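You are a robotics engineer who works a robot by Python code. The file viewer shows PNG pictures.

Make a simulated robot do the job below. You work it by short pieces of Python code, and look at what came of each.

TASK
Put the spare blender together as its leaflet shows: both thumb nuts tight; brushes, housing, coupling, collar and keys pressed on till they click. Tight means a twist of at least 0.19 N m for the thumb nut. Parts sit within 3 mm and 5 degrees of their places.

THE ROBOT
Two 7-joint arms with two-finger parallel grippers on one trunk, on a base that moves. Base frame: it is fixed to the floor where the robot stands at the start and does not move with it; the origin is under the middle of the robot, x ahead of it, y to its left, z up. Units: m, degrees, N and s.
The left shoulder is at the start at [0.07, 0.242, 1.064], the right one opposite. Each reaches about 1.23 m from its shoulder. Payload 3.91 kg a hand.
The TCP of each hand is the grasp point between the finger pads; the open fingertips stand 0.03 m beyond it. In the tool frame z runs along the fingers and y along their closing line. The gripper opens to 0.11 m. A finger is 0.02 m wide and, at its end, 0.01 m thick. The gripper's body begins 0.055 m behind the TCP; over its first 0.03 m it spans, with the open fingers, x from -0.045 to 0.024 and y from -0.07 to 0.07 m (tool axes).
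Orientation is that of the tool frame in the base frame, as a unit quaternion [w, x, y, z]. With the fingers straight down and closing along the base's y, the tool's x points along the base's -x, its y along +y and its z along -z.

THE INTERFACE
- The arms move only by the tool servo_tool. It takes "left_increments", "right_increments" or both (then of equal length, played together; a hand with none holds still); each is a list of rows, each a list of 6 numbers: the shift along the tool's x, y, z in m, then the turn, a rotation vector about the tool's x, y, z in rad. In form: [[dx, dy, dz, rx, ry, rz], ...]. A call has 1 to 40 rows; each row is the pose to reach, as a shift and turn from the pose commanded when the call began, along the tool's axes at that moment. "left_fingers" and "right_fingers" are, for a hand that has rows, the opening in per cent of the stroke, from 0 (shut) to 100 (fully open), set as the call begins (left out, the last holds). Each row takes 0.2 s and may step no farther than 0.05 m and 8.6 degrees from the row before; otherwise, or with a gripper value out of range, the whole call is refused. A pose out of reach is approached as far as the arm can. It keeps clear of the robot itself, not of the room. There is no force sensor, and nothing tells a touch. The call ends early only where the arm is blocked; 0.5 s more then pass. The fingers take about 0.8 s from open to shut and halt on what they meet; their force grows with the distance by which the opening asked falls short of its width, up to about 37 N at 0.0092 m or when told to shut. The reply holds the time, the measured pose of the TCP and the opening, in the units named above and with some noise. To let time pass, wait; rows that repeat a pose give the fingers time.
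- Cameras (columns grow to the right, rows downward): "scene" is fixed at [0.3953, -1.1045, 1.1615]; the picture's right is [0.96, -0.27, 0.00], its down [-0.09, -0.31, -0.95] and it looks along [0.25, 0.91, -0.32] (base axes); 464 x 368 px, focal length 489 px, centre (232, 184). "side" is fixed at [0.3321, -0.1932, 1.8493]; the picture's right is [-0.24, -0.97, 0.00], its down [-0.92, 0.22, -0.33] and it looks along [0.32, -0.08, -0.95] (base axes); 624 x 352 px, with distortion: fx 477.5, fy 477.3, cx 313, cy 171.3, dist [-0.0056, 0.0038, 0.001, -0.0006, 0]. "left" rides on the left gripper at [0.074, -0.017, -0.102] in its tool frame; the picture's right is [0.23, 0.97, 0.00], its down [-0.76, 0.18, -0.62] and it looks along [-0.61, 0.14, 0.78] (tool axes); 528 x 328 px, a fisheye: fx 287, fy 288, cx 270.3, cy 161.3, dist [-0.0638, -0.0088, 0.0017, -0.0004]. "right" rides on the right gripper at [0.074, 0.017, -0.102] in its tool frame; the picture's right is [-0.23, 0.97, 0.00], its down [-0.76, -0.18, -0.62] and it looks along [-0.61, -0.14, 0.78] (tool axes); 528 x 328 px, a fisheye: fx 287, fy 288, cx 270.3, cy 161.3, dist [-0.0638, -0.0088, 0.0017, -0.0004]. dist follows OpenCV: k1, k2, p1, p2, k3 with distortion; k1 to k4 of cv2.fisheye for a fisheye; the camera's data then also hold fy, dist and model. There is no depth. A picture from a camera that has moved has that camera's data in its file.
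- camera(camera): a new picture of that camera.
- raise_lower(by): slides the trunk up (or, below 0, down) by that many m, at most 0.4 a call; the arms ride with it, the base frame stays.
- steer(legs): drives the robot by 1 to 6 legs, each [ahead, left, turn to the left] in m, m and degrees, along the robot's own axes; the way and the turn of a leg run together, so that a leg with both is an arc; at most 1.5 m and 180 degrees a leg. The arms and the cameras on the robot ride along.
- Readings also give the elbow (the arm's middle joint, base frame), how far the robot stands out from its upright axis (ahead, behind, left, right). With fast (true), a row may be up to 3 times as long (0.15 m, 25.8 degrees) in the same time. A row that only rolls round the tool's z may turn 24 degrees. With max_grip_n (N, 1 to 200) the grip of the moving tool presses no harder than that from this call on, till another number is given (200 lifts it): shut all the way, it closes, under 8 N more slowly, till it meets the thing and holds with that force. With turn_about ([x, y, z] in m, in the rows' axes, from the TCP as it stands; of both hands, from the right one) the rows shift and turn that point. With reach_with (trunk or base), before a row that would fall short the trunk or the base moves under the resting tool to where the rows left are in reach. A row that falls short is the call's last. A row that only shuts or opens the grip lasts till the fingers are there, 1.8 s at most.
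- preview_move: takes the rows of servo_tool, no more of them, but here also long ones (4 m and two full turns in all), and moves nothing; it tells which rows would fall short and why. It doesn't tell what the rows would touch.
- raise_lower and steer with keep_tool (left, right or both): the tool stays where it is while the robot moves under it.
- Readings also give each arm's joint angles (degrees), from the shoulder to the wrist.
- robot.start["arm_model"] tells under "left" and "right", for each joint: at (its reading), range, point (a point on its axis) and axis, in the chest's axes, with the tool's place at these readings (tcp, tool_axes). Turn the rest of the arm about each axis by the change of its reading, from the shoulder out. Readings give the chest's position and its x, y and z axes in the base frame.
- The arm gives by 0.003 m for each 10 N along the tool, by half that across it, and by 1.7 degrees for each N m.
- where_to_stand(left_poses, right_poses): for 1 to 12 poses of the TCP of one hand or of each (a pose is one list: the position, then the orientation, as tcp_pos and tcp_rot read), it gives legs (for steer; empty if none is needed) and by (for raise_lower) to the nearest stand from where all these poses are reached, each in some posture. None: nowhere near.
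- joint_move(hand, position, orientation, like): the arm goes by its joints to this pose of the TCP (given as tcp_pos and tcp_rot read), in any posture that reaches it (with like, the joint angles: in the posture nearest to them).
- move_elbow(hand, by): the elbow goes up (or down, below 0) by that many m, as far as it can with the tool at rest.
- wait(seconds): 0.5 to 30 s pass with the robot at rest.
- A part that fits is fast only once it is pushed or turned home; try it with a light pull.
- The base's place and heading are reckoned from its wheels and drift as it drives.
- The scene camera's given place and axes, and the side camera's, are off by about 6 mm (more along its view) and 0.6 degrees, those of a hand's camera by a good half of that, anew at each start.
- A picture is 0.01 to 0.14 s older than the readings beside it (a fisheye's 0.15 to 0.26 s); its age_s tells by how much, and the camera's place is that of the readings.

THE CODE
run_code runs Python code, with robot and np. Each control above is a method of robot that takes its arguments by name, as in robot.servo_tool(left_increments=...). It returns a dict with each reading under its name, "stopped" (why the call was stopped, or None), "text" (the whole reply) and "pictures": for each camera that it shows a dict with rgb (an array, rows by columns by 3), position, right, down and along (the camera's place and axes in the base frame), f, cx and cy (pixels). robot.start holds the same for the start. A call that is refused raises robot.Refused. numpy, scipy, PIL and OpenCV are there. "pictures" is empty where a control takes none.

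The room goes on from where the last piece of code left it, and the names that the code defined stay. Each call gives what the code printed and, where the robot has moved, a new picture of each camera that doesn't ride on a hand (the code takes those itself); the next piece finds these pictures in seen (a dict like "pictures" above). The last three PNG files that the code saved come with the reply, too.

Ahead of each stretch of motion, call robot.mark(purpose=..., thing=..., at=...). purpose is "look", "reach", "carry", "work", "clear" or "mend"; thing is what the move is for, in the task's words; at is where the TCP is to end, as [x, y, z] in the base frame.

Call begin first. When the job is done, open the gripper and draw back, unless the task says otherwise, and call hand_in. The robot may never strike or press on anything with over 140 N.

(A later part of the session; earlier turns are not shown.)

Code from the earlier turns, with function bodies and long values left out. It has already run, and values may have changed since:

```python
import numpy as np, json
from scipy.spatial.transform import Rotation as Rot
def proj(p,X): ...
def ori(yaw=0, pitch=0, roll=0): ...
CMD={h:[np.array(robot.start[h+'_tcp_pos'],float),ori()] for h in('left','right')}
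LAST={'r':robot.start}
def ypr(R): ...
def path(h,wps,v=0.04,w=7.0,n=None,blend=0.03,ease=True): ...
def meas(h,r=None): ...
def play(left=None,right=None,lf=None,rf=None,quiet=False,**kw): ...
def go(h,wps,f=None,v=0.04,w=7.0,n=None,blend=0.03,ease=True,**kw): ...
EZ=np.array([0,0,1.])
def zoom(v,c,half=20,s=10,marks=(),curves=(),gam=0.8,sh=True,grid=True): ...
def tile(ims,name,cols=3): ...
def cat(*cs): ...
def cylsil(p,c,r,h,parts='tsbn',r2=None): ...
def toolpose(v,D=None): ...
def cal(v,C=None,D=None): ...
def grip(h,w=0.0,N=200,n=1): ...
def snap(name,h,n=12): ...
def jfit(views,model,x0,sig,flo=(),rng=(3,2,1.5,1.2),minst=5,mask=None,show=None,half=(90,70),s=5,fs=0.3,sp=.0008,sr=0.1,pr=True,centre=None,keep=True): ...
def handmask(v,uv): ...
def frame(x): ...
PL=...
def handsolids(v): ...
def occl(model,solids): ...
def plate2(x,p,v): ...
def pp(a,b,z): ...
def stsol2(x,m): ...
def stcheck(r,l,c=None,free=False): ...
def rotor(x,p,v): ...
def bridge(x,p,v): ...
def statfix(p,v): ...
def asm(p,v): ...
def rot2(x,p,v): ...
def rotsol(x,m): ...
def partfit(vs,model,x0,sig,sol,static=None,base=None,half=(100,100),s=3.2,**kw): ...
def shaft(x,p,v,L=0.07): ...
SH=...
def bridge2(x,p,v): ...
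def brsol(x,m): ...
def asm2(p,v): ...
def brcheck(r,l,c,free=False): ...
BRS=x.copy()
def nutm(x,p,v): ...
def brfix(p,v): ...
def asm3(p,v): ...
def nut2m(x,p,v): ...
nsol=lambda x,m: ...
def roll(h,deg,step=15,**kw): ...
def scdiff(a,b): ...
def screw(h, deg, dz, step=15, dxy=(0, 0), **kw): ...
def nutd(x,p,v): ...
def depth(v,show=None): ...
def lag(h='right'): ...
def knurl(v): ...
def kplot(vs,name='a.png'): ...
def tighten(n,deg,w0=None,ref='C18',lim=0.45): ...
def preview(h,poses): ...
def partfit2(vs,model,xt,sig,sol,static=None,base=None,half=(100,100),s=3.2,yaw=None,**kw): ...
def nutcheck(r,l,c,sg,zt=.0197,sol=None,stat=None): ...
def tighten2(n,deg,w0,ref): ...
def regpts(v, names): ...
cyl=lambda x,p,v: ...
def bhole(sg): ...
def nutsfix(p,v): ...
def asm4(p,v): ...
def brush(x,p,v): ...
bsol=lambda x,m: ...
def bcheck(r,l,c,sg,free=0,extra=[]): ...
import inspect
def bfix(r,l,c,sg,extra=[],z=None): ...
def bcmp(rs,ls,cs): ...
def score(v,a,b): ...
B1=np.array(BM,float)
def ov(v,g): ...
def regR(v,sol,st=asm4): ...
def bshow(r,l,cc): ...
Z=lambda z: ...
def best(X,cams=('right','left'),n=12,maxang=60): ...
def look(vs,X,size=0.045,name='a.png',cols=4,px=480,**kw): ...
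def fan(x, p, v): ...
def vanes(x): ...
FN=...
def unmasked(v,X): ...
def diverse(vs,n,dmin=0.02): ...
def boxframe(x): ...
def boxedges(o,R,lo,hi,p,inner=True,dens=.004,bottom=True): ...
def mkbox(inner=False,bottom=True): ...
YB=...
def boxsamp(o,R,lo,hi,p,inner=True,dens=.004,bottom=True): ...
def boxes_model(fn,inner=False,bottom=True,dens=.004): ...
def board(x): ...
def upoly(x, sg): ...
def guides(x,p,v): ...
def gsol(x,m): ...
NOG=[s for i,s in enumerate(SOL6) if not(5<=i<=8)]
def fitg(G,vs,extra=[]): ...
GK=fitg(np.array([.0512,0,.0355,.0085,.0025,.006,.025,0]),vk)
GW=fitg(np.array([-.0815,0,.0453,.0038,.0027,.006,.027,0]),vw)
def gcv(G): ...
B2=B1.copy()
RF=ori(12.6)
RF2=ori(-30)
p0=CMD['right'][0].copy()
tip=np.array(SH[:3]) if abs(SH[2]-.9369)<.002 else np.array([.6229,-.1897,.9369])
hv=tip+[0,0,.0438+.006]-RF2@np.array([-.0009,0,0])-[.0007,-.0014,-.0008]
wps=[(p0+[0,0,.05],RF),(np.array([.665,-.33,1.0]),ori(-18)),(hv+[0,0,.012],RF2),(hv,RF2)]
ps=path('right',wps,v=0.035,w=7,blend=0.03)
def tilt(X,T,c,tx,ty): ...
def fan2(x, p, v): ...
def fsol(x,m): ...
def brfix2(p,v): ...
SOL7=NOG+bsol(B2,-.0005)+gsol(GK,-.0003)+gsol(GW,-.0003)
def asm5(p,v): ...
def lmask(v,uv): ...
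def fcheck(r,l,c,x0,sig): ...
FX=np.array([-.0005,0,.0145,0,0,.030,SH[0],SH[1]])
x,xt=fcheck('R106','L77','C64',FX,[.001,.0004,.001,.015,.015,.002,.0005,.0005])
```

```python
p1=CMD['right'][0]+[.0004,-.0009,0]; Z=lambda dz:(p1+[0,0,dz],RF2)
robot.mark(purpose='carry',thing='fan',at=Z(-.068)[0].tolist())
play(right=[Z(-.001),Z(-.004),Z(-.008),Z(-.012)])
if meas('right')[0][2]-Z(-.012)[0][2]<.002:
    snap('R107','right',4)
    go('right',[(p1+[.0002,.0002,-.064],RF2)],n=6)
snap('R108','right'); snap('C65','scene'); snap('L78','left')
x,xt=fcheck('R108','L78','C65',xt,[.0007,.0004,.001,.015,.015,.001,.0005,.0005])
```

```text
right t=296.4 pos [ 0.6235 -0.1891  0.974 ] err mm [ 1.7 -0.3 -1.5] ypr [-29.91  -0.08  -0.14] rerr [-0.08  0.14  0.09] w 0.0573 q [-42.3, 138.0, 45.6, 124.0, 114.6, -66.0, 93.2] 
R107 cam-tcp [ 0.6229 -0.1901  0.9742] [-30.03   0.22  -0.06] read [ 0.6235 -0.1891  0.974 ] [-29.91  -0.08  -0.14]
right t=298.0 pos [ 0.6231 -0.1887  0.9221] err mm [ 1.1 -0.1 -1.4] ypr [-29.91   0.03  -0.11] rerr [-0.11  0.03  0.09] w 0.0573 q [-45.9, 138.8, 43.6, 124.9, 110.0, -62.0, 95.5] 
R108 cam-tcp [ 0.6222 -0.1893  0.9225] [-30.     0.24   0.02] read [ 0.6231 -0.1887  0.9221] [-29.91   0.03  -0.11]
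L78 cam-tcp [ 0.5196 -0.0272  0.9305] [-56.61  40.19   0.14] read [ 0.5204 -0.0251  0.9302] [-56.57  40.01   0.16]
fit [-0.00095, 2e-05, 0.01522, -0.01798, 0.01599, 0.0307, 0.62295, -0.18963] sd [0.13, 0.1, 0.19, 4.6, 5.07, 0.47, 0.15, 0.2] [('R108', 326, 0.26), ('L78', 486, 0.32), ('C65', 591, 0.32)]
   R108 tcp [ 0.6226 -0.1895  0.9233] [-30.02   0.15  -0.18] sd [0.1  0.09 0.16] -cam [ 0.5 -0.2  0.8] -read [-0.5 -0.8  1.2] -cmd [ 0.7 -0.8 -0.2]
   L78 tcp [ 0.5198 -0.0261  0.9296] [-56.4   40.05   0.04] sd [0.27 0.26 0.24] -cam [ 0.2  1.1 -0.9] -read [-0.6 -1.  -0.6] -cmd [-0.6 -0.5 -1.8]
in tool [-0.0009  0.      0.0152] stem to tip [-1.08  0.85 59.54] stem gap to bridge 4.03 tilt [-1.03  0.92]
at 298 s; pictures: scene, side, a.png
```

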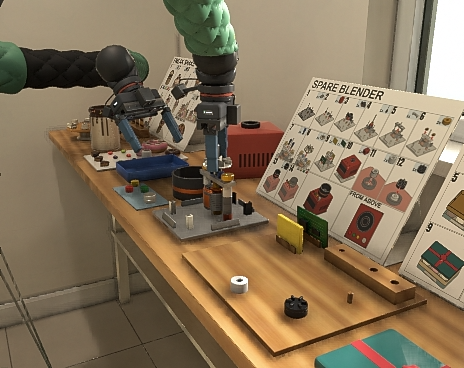

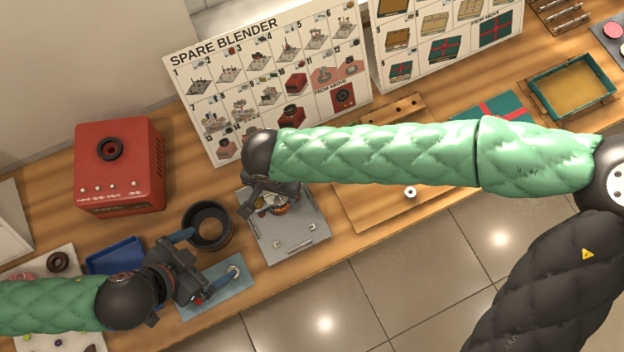

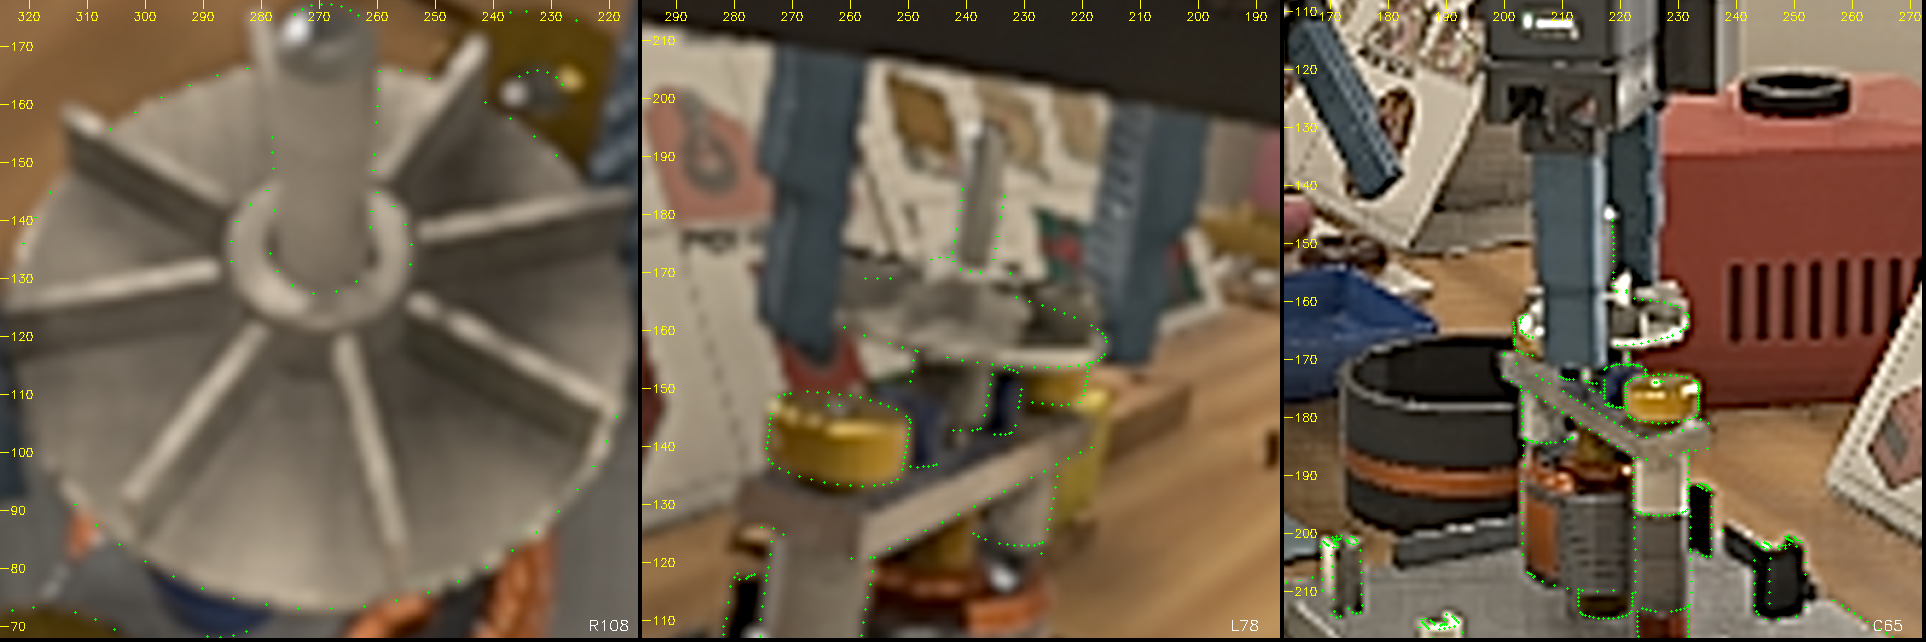

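```python
p1=CMD['right'][0].copy(); Z=lambda dz:(p1+[-.0003,.0003,dz],RF2)
play(right=[Z(-.003),Z(-.0058)])
snap('R109','right'); snap('C66','scene'); snap('L79','left')
x,xt=fcheck('R109','L79','C66',xt,[.0007,.0004,.001,.015,.015,.001,.0005,.0005])
def pickpose(B,yaw,pitch,depth=.0075):
    R=ori(yaw,pitch); Q=np.array(B[:3])-[0,0,depth]; return Q-(.0324-depth/np.cos(np.radians(pitch)))*R[:,2],R
ty,RY=pickpose(YB,11.7,-15); print(ty,RY)
```

```text
right t=298.6 pos [ 0.6204 -0.1887  0.9175] err mm [-1.3 -0.4 -0.2] ypr [-29.91   0.03  -0.11] rerr [-0.11  0.03  0.09] w 0.0574 q [-46.2, 139.0, 43.4, 125.0, 109.6, -61.7, 95.8] 
R109 cam-tcp [ 0.6228 -0.1899  0.9181] [-29.98   0.27  -0.12] read [ 0.6204 -0.1887  0.9175] [-29.91   0.03  -0.11]
L79 cam-tcp [ 0.5197 -0.0271  0.9306] [-56.6   40.19   0.13] read [ 0.5191 -0.0239  0.9304] [-56.57  40.01   0.16]
fit [-0.00098, -0.00016, 0.01536, -0.02294, 0.0144, 0.03065, 0.62285, -0.18956] sd [0.12, 0.1, 0.19, 4.67, 5.15, 0.32, 0.15, 0.2] [('R109', 341, 0.32), ('L79', 472, 0.31), ('C66', 578, 0.31)]
   R109 tcp [ 0.6225 -0.1887  0.9199] [-30.05   0.14  -0.16] sd [0.1  0.09 0.16] -cam [-0.3  1.2  1.8] -read [ 2.1 -0.   2.4] -cmd [ 0.8 -0.4  2.2]
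   L79 tcp [ 0.5197 -0.026   0.9297] [-56.39  40.06   0.03] sd [0.28 0.27 0.25] -cam [-0.   1.2 -0.9] -read [ 0.6 -2.1 -0.7] -cmd [-0.7 -0.3 -1.7]
in tool [-0.001  -0.0002  0.0154] stem to tip [-1.13  0.28 63.01] stem gap to bridge 0.56 tilt [-1.31  0.83]
[ 0.7149 -0.3682  0.8539] [[-0.9459 -0.2028 -0.2534]
 [-0.1959  0.9792 -0.0525]
 [ 0.2588  0.     -0.9659]]
at 299 s; pictures: scene, side, a.png
```

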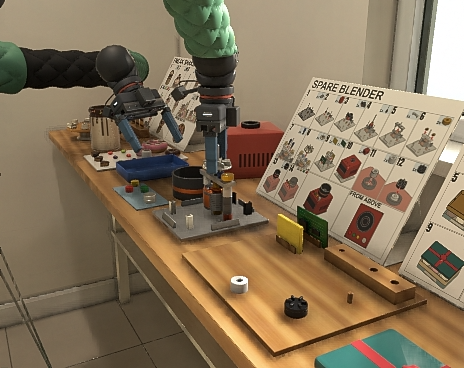

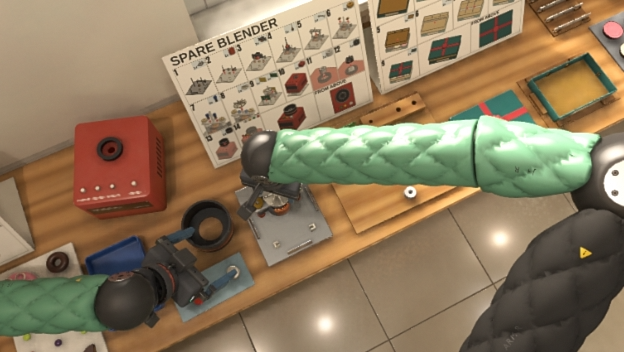

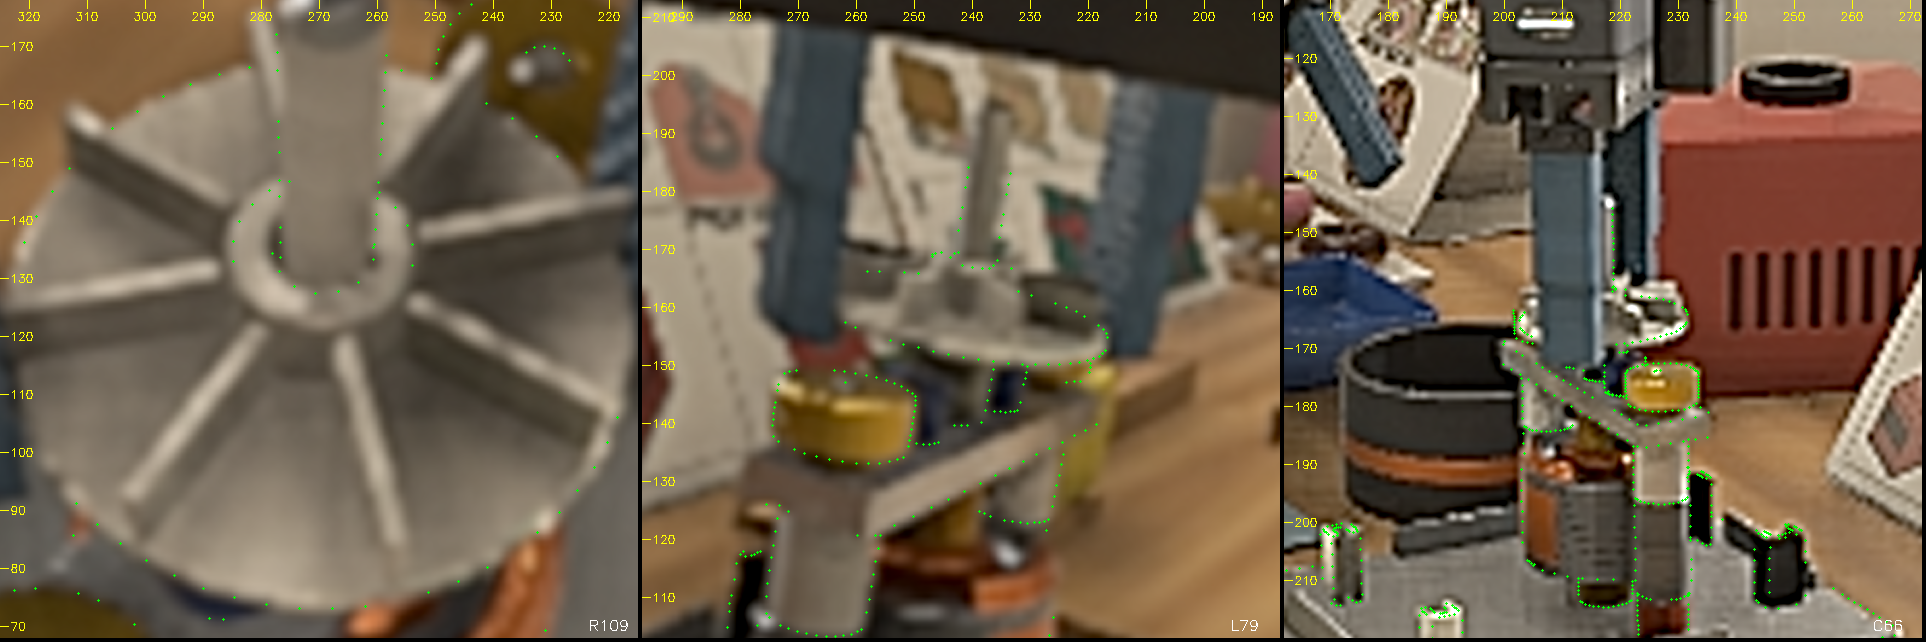

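```python
FANX=x.copy(); FANX[:2]=SH[:2]; FANX[3:5]=0
p0=CMD['right'][0].copy(); tg=ty-[.0003,-.0011,-.0015]
wps=[(np.array([p0[0],p0[1],0.99]),RF2),(tg+[-.005,.02,.085],ori(6,-13)),(tg+[0,0,.035],RY),(tg,RY)]
ps=path('right',wps,v=0.035,w=7,blend=0.025)
if preview('right',ps):
    robot.mark(purpose='clear',thing='fan',at=(p0+[0,0,.002]).tolist())
    play(right=[(p0+[0,0,.001],RF2),(p0+[0,0,.002],RF2)],rf=0.084)
    robot.mark(purpose='reach',thing='filter',at=tg.tolist())
    go('right',wps,v=0.035,w=7,blend=0.025)
snap('R110','right'); snap('C67','scene'); snap('L80','left')
ims=[]
x=jfit(['R110','C67'],occl(boxes_model(board,True,False),handsolids('R110')),YB,[.0005,.0005,.0003,.003,0,0,0,.005,0],flo=['R110'],mask=handmask,show=ims,half=80,s=3.5,centre=YB[:3]-[0,0,.02])
t,R=toolpose('R110'); print('in tool',R.T@(x[:3]-t))
ims+=[zoom(v,proj(cal(v),pp(0,0,.1)),35,8) for v in('L80','C67')]
tile(ims,'a.png',2)
```

```text
every row is in reach
right t=300.0 pos [ 0.6208 -0.1892  0.9172] err mm [-0.9 -0.9 -2.5] ypr [-29.91   0.03  -0.11] rerr [-0.11  0.03  0.09] w 0.0846 q [-46.2, 139.0, 43.3, 125.0, 109.6, -61.6, 95.7] 
right t=303.4 pos [ 0.7164 -0.3675  0.8542] err mm [ 1.8 -0.4 -1.2] ypr [ 11.85 -14.99   0.29] rerr [0.27 0.05 0.08] w 0.0846 q [-55.4, 131.0, 40.3, 104.8, 114.9, -76.9, 27.8] 
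R110 cam-tcp [ 0.7152 -0.3691  0.8535] [ 11.77 -14.84   0.22] read [ 0.7164 -0.3675  0.8542] [ 11.85 -14.99   0.29]
L80 cam-tcp [ 0.5197 -0.0277  0.9304] [-56.62  40.16   0.16] read [ 0.5191 -0.0254  0.93  ] [-56.45  40.03   0.12]
fit [0.70822, -0.36907, 0.83748, 0.20476, 0.00687, 0.06934, 0.048, 0.00754, 0.0] sd [0.22, 0.37, 0.21, 2.16, 4.39] [('R110', 55, 0.11), ('C67', 61, 0.22)]
   R110 tcp [ 0.7148 -0.3693  0.8534] [ 11.79 -14.91   0.24] sd [0.25 0.39 0.5 ] -cam [-0.4 -0.2 -0.1] -read [-1.6 -1.8 -0.8] -cmd [ 0.3 -2.2 -2. ]
in tool [0.0021 0.0015 0.017 ]
at 303 s; pictures: scene, side, a.png
```

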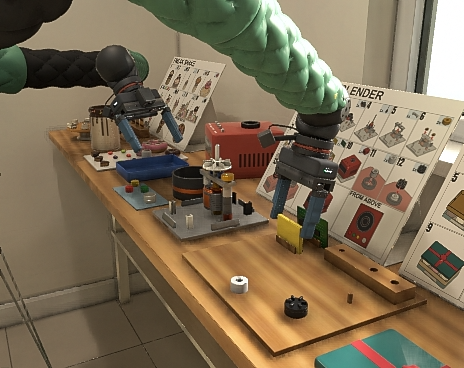

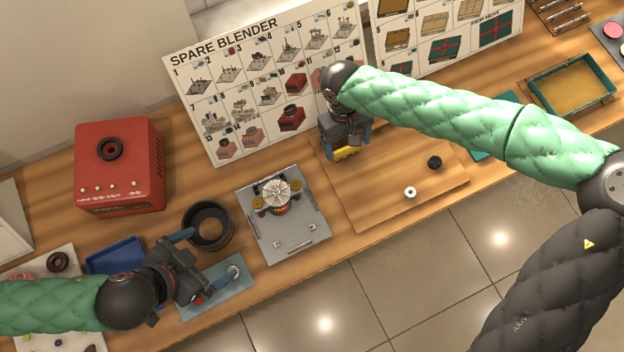

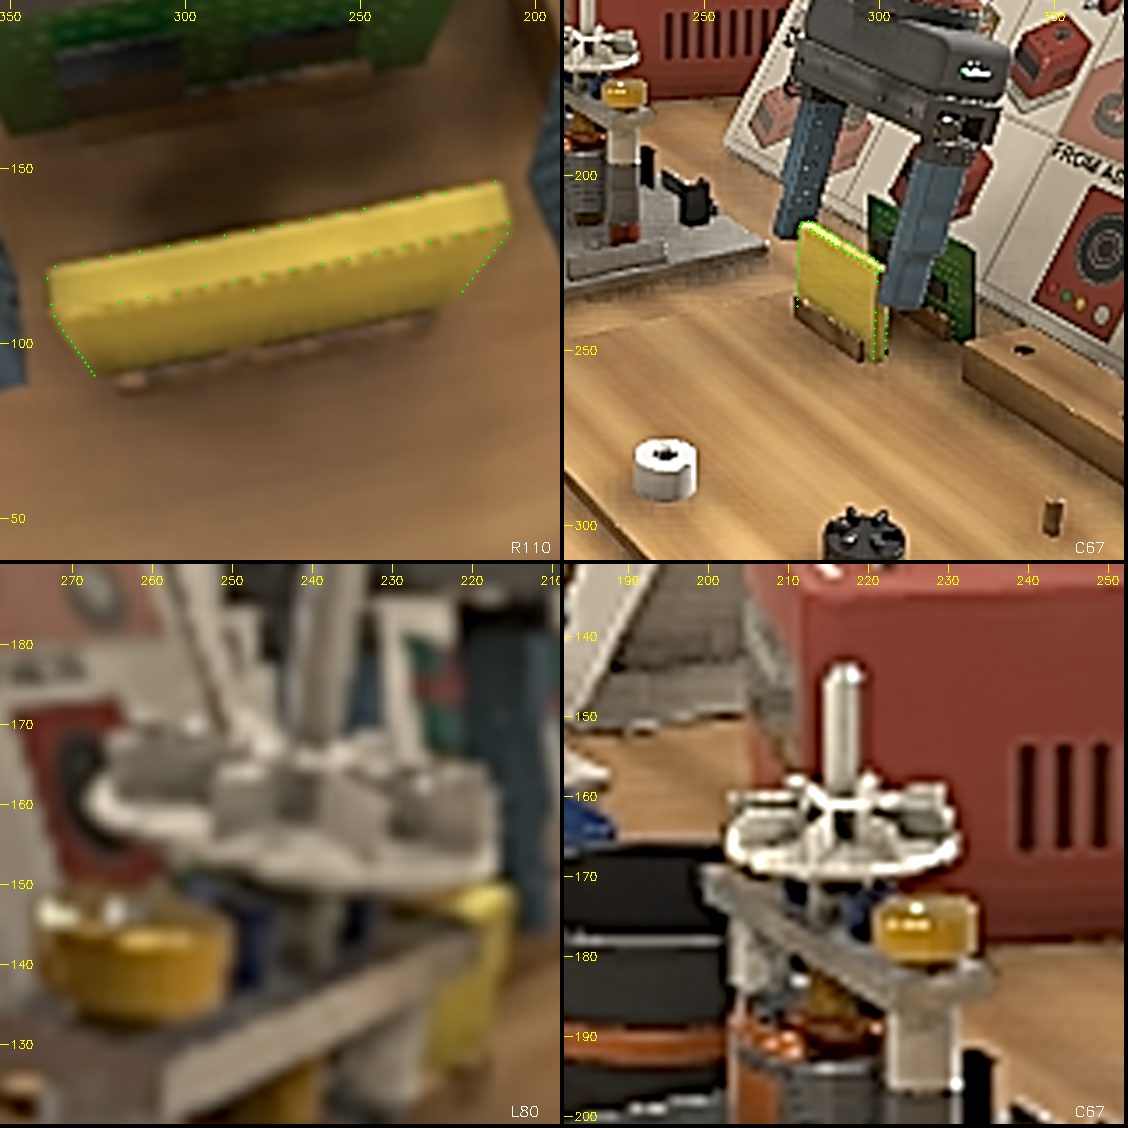

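```python
robot.mark(purpose='reach',thing='filter',at=CMD['right'][0].tolist())
grip('right',0.0,20)
snap('R111','right')
RY2=ori(12.9,-15); p0=CMD['right'][0].copy()
yt=np.array([.0021,0,.017])
top=pp(GK[0],GK[1]*.5,GK[6]+.007+.0495); hv=top-RY2@yt-[.0005,-.0014,-.001]
wps=[(p0+[0,0,.055],RY),(hv+[0,0,.02],RY2),(hv,RY2)]
ps=path('right',wps,v=0.03,w=7,blend=0.025)
if preview('right',ps):
    robot.mark(purpose='carry',thing='filter',at=hv.tolist())
    play(right=ps)
snap('R112','right'); snap('C68','scene'); snap('L81','left')
def fanfix(p,v):
    y=FN.copy(); y[:3]=FANX[:3]; X,T=fan(y,p,v); return X[28:],T[28:]
FSOL=fsol(FANX,-.0003)+[('c',FANX[:3]-[0,0,.002],.028,.008)]
SOL8=SOL7+FSOL
def asm6(p,v): return cat(asm5(p,v),shaft(SH,p,v,L=.03))
def bsolid(x,m):
    o,R=boxframe(x); return [('b',o,R,(-x[4]/2-m,-x[5]/2-m,-x[6]-m),(x[4]/2+m,x[5]/2+m,m))]
def gcheck(r,l,c,G,x0,sig,extra=[],half=(80,80),s=4):
    x,xt=partfit2([r,l,c],boxes_model(board,True,True),x0,sig,bsolid,static=asm6,base=SOL8+extra,half=half,s=s,yaw=3)
    o,R=boxframe(x); O,ex,ey=frame(PL)
    print('in tool',xt[:3].round(4),'yaw %.2f lean %.2f roll %.2f'%tuple(np.degrees(x[[3,7,8]])))
    for sg in(1,-1):
        b=o+R@[0,sg*x[5]/2,-x[6]]-O; print(' corner',sg,"X' off %.2f  Y' room %.2f  over guide %.2f  over plate %.2f"%((b@ex-(G[0]-G[7]*sg*G[2]))*1e3,(G[2]-sg*(b@ey-G[1]))*1e3,(b[2]-G[6])*1e3,b[2]*1e3))
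    return x,xt
YX=np.r_[yt,0,YB[4],YB[5],.0495,0,0]
x,xt=gcheck('R112','L81','C68',GK,YX,[.001,.0004,.001,.005,0,0,.001,.02,.01])
```

```text
right t=304.8 pos [ 0.7161 -0.3671  0.8546] err mm [ 1.5  0.  -0.8] ypr [ 11.7  -15.13   0.05] rerr [ 0.02  0.14 -0.01] w 0.0692 q [-55.4, 131.1, 40.2, 104.8, 114.9, -77.0, 27.9] 
R111 cam-tcp [ 0.7155 -0.368   0.853 ] [ 11.74 -14.94   0.02] read [ 0.7161 -0.3671  0.8546] [ 11.7  -15.13   0.05]
every row is in reach
right t=307.9 pos [ 0.6812 -0.1761  0.8891] err mm [ 1.8 -1.2 -1.8] ypr [ 12.6  -15.06  -0.19] rerr [-0.19  0.02 -0.25] w 0.0692 q [-55.8, 144.7, 47.0, 110.6, 121.8, -72.7, 42.6] 
R112 cam-tcp [ 0.6814 -0.1769  0.889 ] [ 12.67 -15.11  -0.16] read [ 0.6812 -0.1761  0.8891] [ 12.6  -15.06  -0.19]
L81 cam-tcp [ 0.5197 -0.0268  0.9304] [-56.59  40.2    0.12] read [ 0.52   -0.0247  0.9303] [-56.57  40.01   0.16]
fit [0.00136, -0.00024, 0.01871, 0.00441, 0.00687, 0.06934, 0.0495, 0.0099, -0.00515] sd [0.16, 0.24, 0.23, 2.7, 0.32, 3.32, 5.19] [('R112', 193, 0.29), ('L81', 469, 0.3), ('C68', 614, 0.26)]
   R112 tcp [ 0.6803 -0.1751  0.8892] [ 12.6  -15.14  -0.04] sd [0.05 0.08 0.15] -cam [-1.1  1.8  0.2] -read [-0.9  1.   0.1] -cmd [ 0.9 -0.2 -1.7]
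   L81 tcp [ 0.5197 -0.0256  0.9298] [-56.5   40.05   0.12] sd [0.28 0.27 0.25] -cam [ 0.   1.2 -0.5] -read [-0.3 -0.9 -0.5] -cmd [-0.7  0.  -1.6]
in tool [ 0.0014 -0.0002  0.0187] yaw 12.85 lean 0.57 roll -0.29
 corner 1 X' off 0.60  Y' room 1.05  over guide 4.32  over plate 30.67
 corner -1 X' off 0.22  Y' room 1.89  over guide 4.67  over plate 31.03
at 308 s; pictures: scene, side, a.png
```

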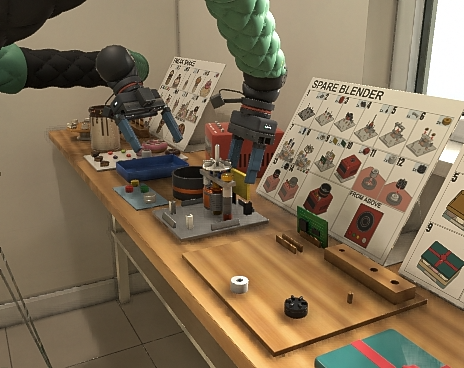

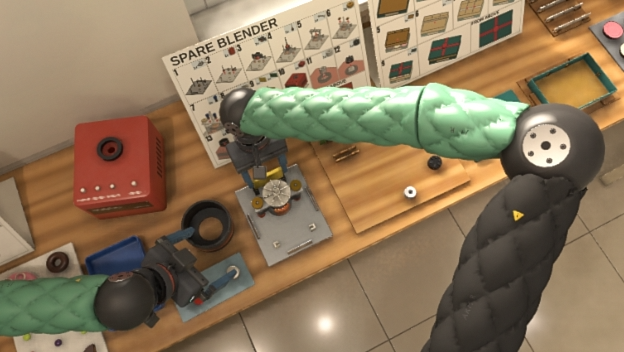

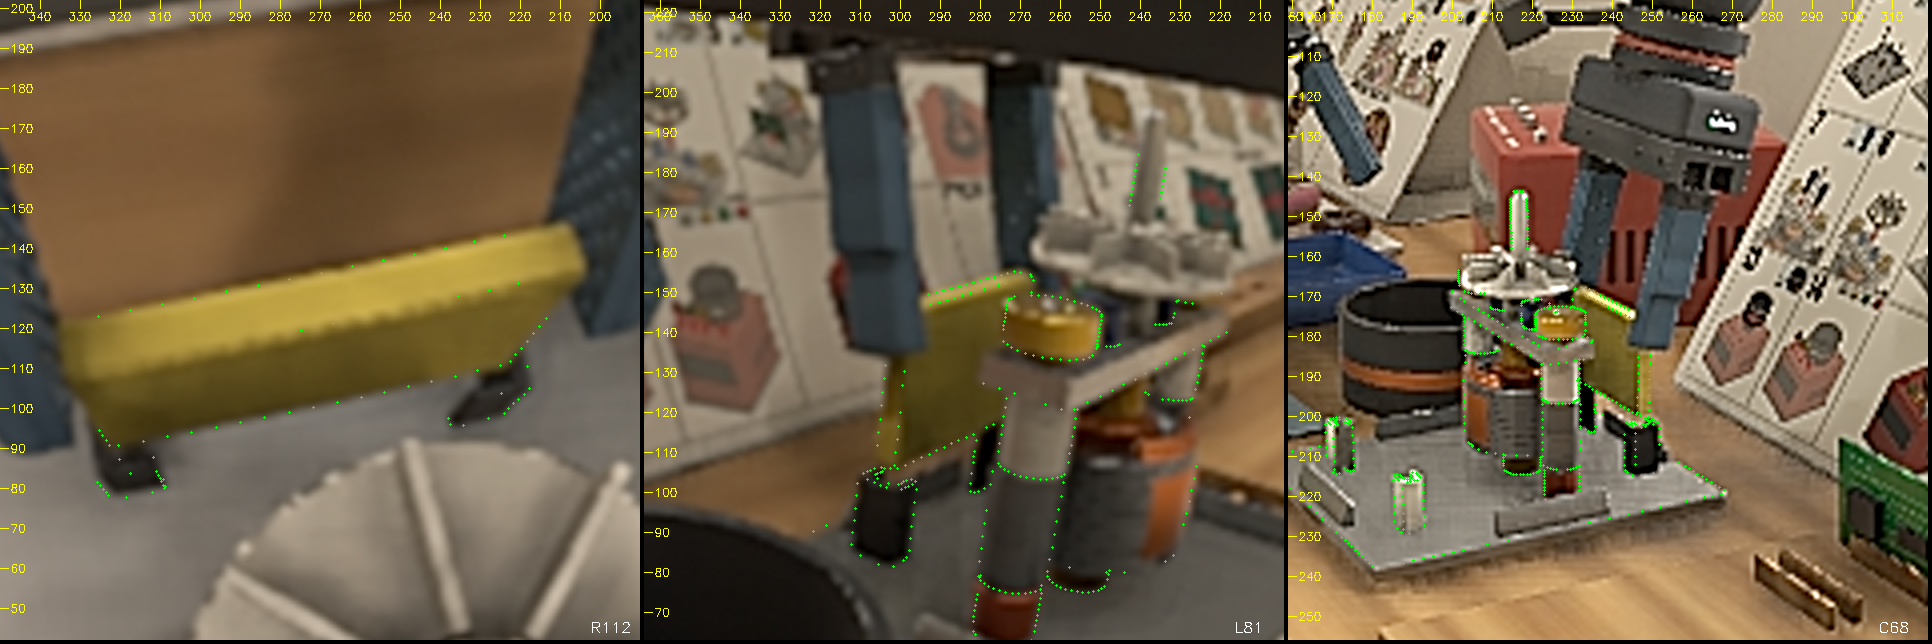

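```python
O,ex,ey=frame(PL)
p1=CMD['right'][0]-.0005*ex-.0005*ey; Z=lambda dz:(p1+[0,0,dz],RY2)
robot.mark(purpose='carry',thing='filter',at=Z(-.033)[0].tolist())
play(right=[Z(-.002),Z(-.006),Z(-.011)])
if meas('right')[0][2]-Z(-.011)[0][2]<.0015:
    play(right=[Z(-.017),Z(-.024),Z(-.029),Z(-.0325)])
snap('R113','right'); snap('C69','scene'); snap('L82','left')
x,xt=gcheck('R113','L82','C69',GK,xt,[.001,.0004,.001,.005,0,0,0,.02,.01])
```

```text
right t=309.0 pos [ 0.6806 -0.1759  0.8819] err mm [ 1.6 -0.4  2. ] ypr [ 12.41 -15.23  -0.78] rerr [-0.78  0.06 -0.29] w 0.0694 q [-56.2, 145.2, 46.6, 110.5, 121.4, -72.5, 43.0] 
R113 cam-tcp [ 0.6808 -0.175   0.8816] [ 12.51 -15.25  -0.82] read [ 0.6806 -0.1759  0.8819] [ 12.41 -15.23  -0.78]
L82 cam-tcp [ 0.5185 -0.0255  0.9302] [-56.63  40.22   0.16] read [ 0.5196 -0.0244  0.9303] [-56.57  40.24   0.01]
fit [0.00137, -0.00037, 0.01854, 0.0067, 0.00687, 0.06934, 0.0495, 0.01351, -0.01173] sd [0.16, 0.25, 0.22, 2.68, 2.62, 5.57] [('R113', 198, 0.23), ('L82', 467, 0.3), ('C69', 598, 0.27)]
   R113 tcp [ 0.68  -0.176  0.883] [ 12.49 -15.3   -0.64] sd [0.05 0.08 0.15] -cam [-0.8 -1.   1.5] -read [-0.6 -0.1  1.1] -cmd [ 1.  -0.5  3.2]
   L82 tcp [ 0.5191 -0.0251  0.93  ] [-56.46  40.15   0.02] sd [0.27 0.26 0.24] -cam [ 0.5  0.5 -0.2] -read [-0.5 -0.7 -0.3] -cmd [-1.3  0.6 -1.4]
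in tool [ 0.0014 -0.0004  0.0185] yaw 12.88 lean 0.77 roll -0.67
 corner 1 X' off -0.06  Y' room 2.48  over guide -1.85  over plate 24.51
 corner -1 X' off -0.40  Y' room 0.46  over guide -1.03  over plate 25.32
at 309 s; pictures: scene, side, a.png
```

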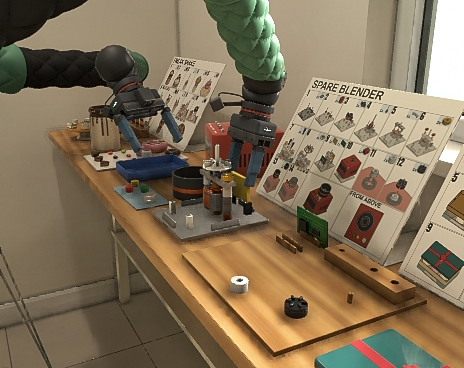

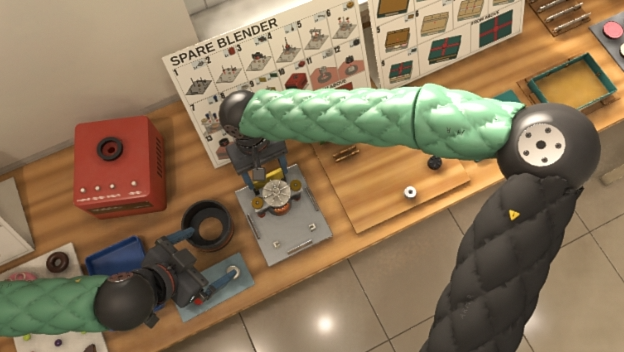

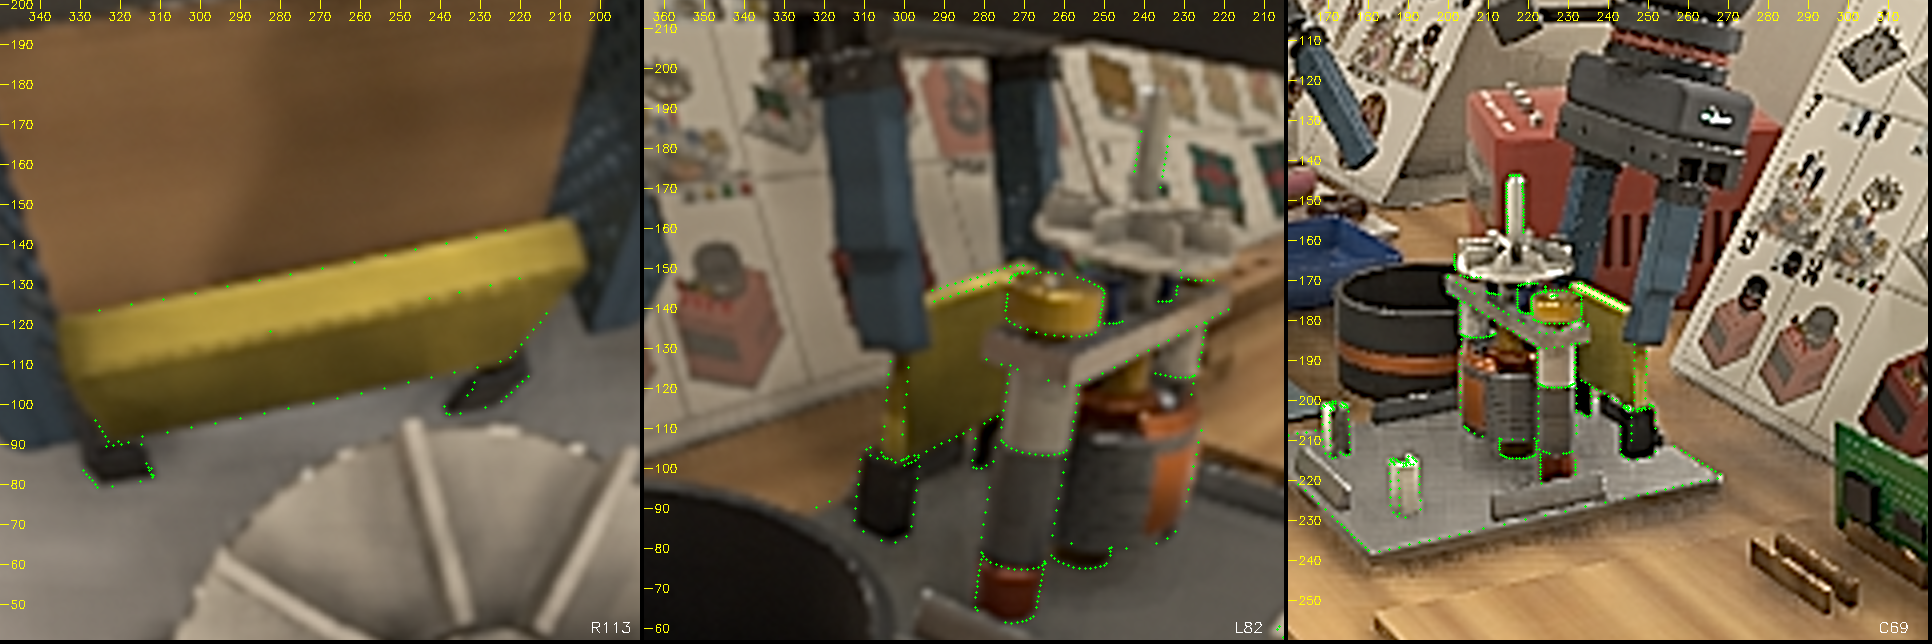

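```python
robot.mark(purpose='mend',thing='filter',at=Z(-.033)[0].tolist())
pz=p1.copy(); p1=p1+.0003*ex+.0009*ey
play(right=[(pz+[0,0,-.006],RY2),Z(-.004)])
snap('R114','right'); snap('C70','scene'); snap('L83','left')
x,xt=gcheck('R114','L83','C70',GK,xt,[.001,.0004,.001,.005,0,0,0,.02,.01])
ims=[]
for sg in(1,-1):
    X=pp(GK[0],sg*.034,GK[6])
    for v,hf in(('R114',20),('L83',16),('C70',10)):
        p=cal(v); ims.append(zoom(v,proj(p,X),hf,200/hf,curves=gcv(GK)(p)))
tile(ims,'b.png',3)
```

```text
right t=309.7 pos [ 0.6784 -0.1753  0.8852] err mm [-0.7 -0.8 -1.7] ypr [ 12.74 -15.16  -0.04] rerr [-0.08  0.14 -0.15] w 0.0693 q [-55.9, 144.8, 46.8, 110.8, 121.6, -72.3, 42.7] 
R114 cam-tcp [ 0.6799 -0.1773  0.8853] [ 12.77 -15.05  -0.09] read [ 0.6784 -0.1753  0.8852] [ 12.74 -15.16  -0.04]
L83 cam-tcp [ 0.5188 -0.0258  0.9305] [-56.62  40.2    0.17] read [ 0.5198 -0.0247  0.9306] [-56.64  40.05   0.19]
fit [0.00192, -0.00023, 0.01763, 0.00526, 0.00687, 0.06934, 0.0495, 0.01089, -0.01259] sd [0.15, 0.25, 0.21, 2.72, 2.65, 5.39] [('R114', 192, 0.25), ('L83', 445, 0.29), ('C70', 588, 0.26)]
   R114 tcp [ 0.6801 -0.1761  0.8845] [ 12.69 -15.16   0.01] sd [0.05 0.08 0.15] -cam [ 0.3  1.2 -0.8] -read [ 1.7 -0.8 -0.7] -cmd [ 1.  -1.5 -2.4]
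   L83 tcp [ 0.5197 -0.0252  0.9297] [-56.44  40.11   0.07] sd [0.27 0.27 0.25] -cam [ 0.9  0.6 -0.8] -read [-0.1 -0.5 -0.9] -cmd [-0.8  0.4 -1.7]
in tool [ 0.0019 -0.0002  0.0176] yaw 12.99 lean 0.62 roll -0.72
 corner 1 X' off -0.16  Y' room 2.28  over guide 0.54  over plate 26.89
 corner -1 X' off -0.37  Y' room 0.67  over guide 1.41  over plate 27.77
at 310 s; pictures: scene, side, a.png, b.png
```

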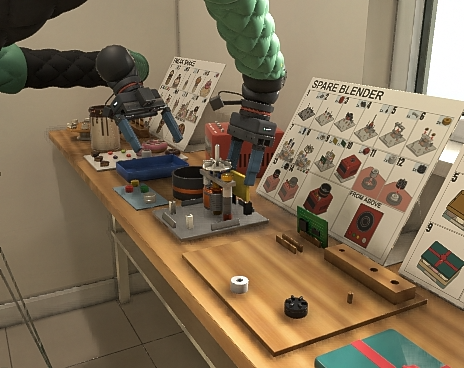

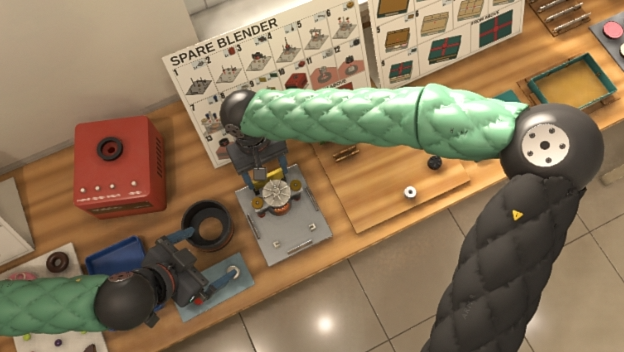

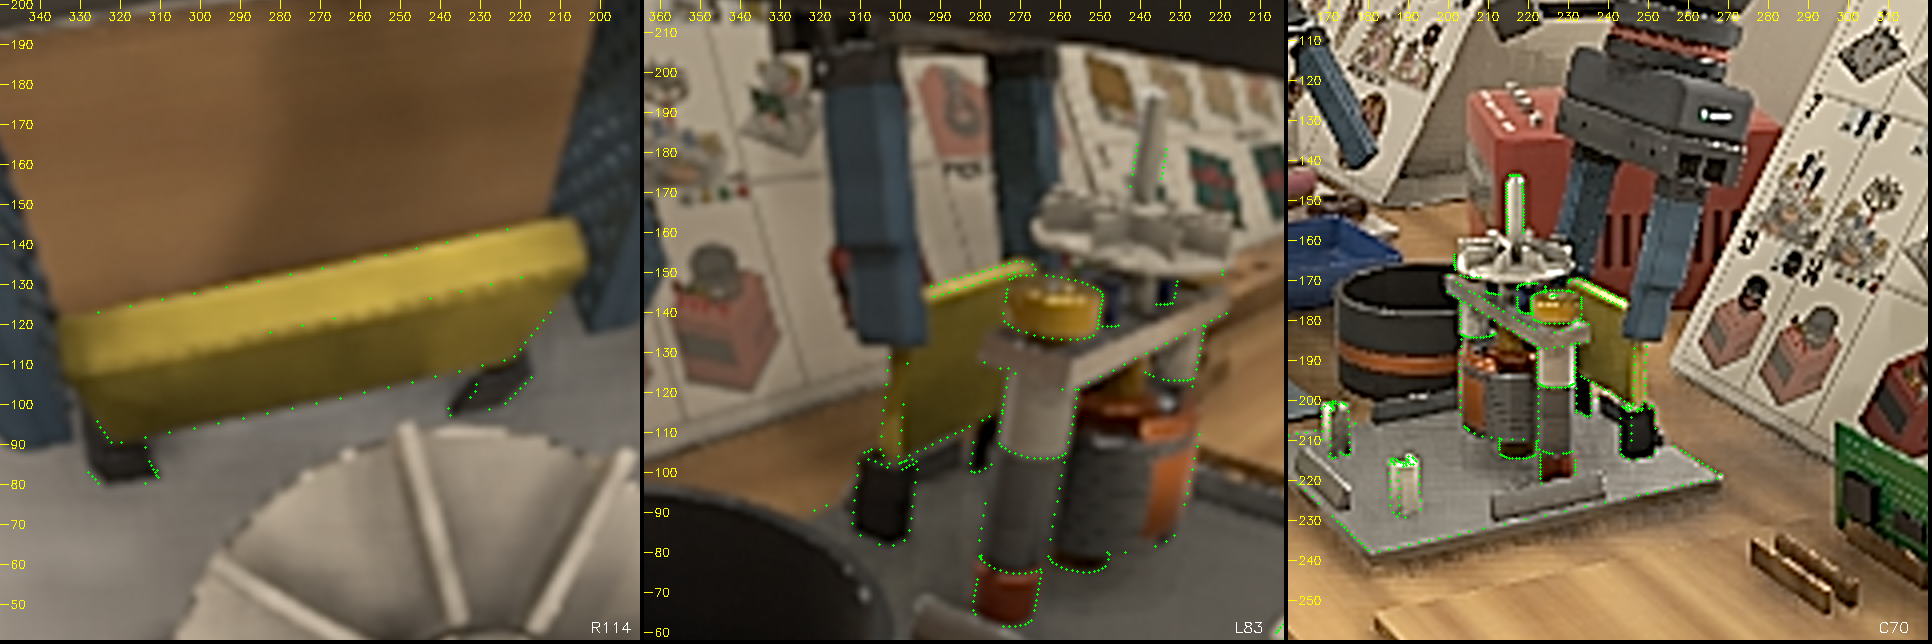

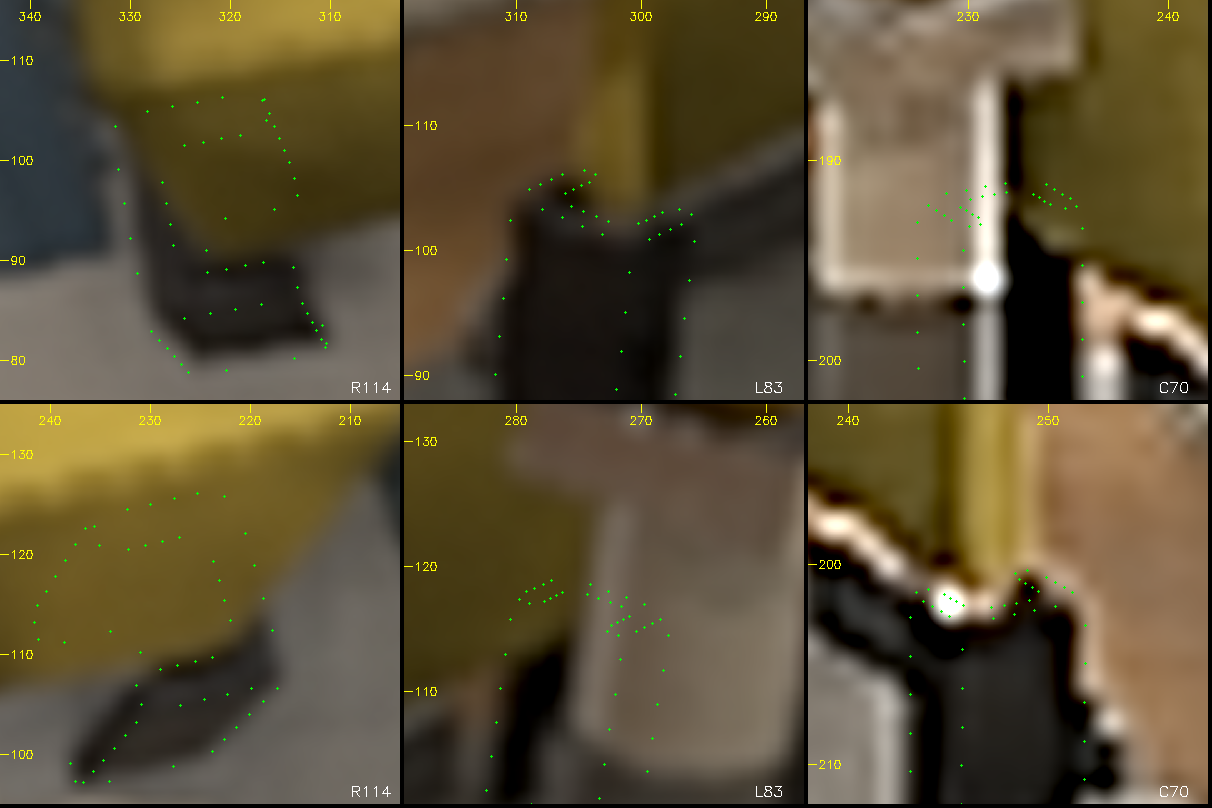

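```python
p1=p1+.0003*ex+.0006*ey
robot.mark(purpose='carry',thing='filter',at=Z(-.033)[0].tolist())
play(right=[Z(-.0045),Z(-.007),Z(-.0105)])
r=LAST['r']; roll_=ypr(meas('right')[1])[2]
if meas('right')[0][2]-Z(-.0105)[0][2]<.0005 and abs(roll_)<.45:
    play(right=[Z(-.017),Z(-.024),Z(-.029),Z(-.0325)])
snap('R115','right'); snap('C71','scene'); snap('L84','left')
xt[8]=0
x,xt=gcheck('R115','L84','C71',GK,xt,[.001,.0004,.001,.005,0,0,0,.02,.004])
```

```text
right t=310.6 pos [ 0.6805 -0.1742  0.8786] err mm [ 1.3 -0.3 -1.8] ypr [ 12.74 -15.16  -0.04] rerr [-0.08  0.14 -0.15] w 0.0693 q [-56.4, 145.1, 46.6, 110.7, 121.3, -71.8, 42.9] 
right t=311.7 pos [ 0.6796 -0.1732  0.8579] err mm [ 0.4  0.7 -0.5] ypr [ 12.86 -15.27  -0.01] rerr [-0.07  0.26 -0.04] w 0.0693 q [-57.8, 145.5, 45.9, 110.5, 120.4, -70.3, 42.9] 
R115 cam-tcp [ 0.6805 -0.1755  0.8593] [ 12.82 -15.17   0.08] read [ 0.6796 -0.1732  0.8579] [ 12.86 -15.27  -0.01]
L84 cam-tcp [ 0.5186 -0.0259  0.9305] [-56.64  40.19   0.18] read [ 0.5197 -0.0249  0.9305] [-56.64  40.05   0.19]
fit [0.00201, -0.00053, 0.01827, 0.00765, 0.00687, 0.06934, 0.0495, 0.0034, -0.00284] sd [0.18, 0.33, 0.24, 3.31, 2.95, 3.78] [('R115', 133, 0.21), ('L84', 414, 0.26), ('C71', 566, 0.26)]
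   R115 tcp [ 0.68   -0.175   0.8585] [ 12.83 -15.18   0.1 ] sd [0.05 0.07 0.11] -cam [-0.6  0.5 -0.8] -read [ 0.4 -1.8  0.6] -cmd [ 0.7 -1.1  0.1]
   L84 tcp [ 0.5196 -0.0256  0.9296] [-56.48  40.12   0.08] sd [0.28 0.28 0.25] -cam [ 1.   0.4 -0.9] -read [-0.1 -0.7 -0.9] -cmd [-0.8  0.1 -1.8]
in tool [ 0.002  -0.0005  0.0183] yaw 13.27 lean 0.19 roll -0.16
 corner 1 X' off -0.13  Y' room 1.04  over guide -25.68  over plate 0.67
 corner -1 X' off -0.01  Y' room 1.91  over guide -25.48  over plate 0.87
at 312 s; pictures: scene, side, a.png
```

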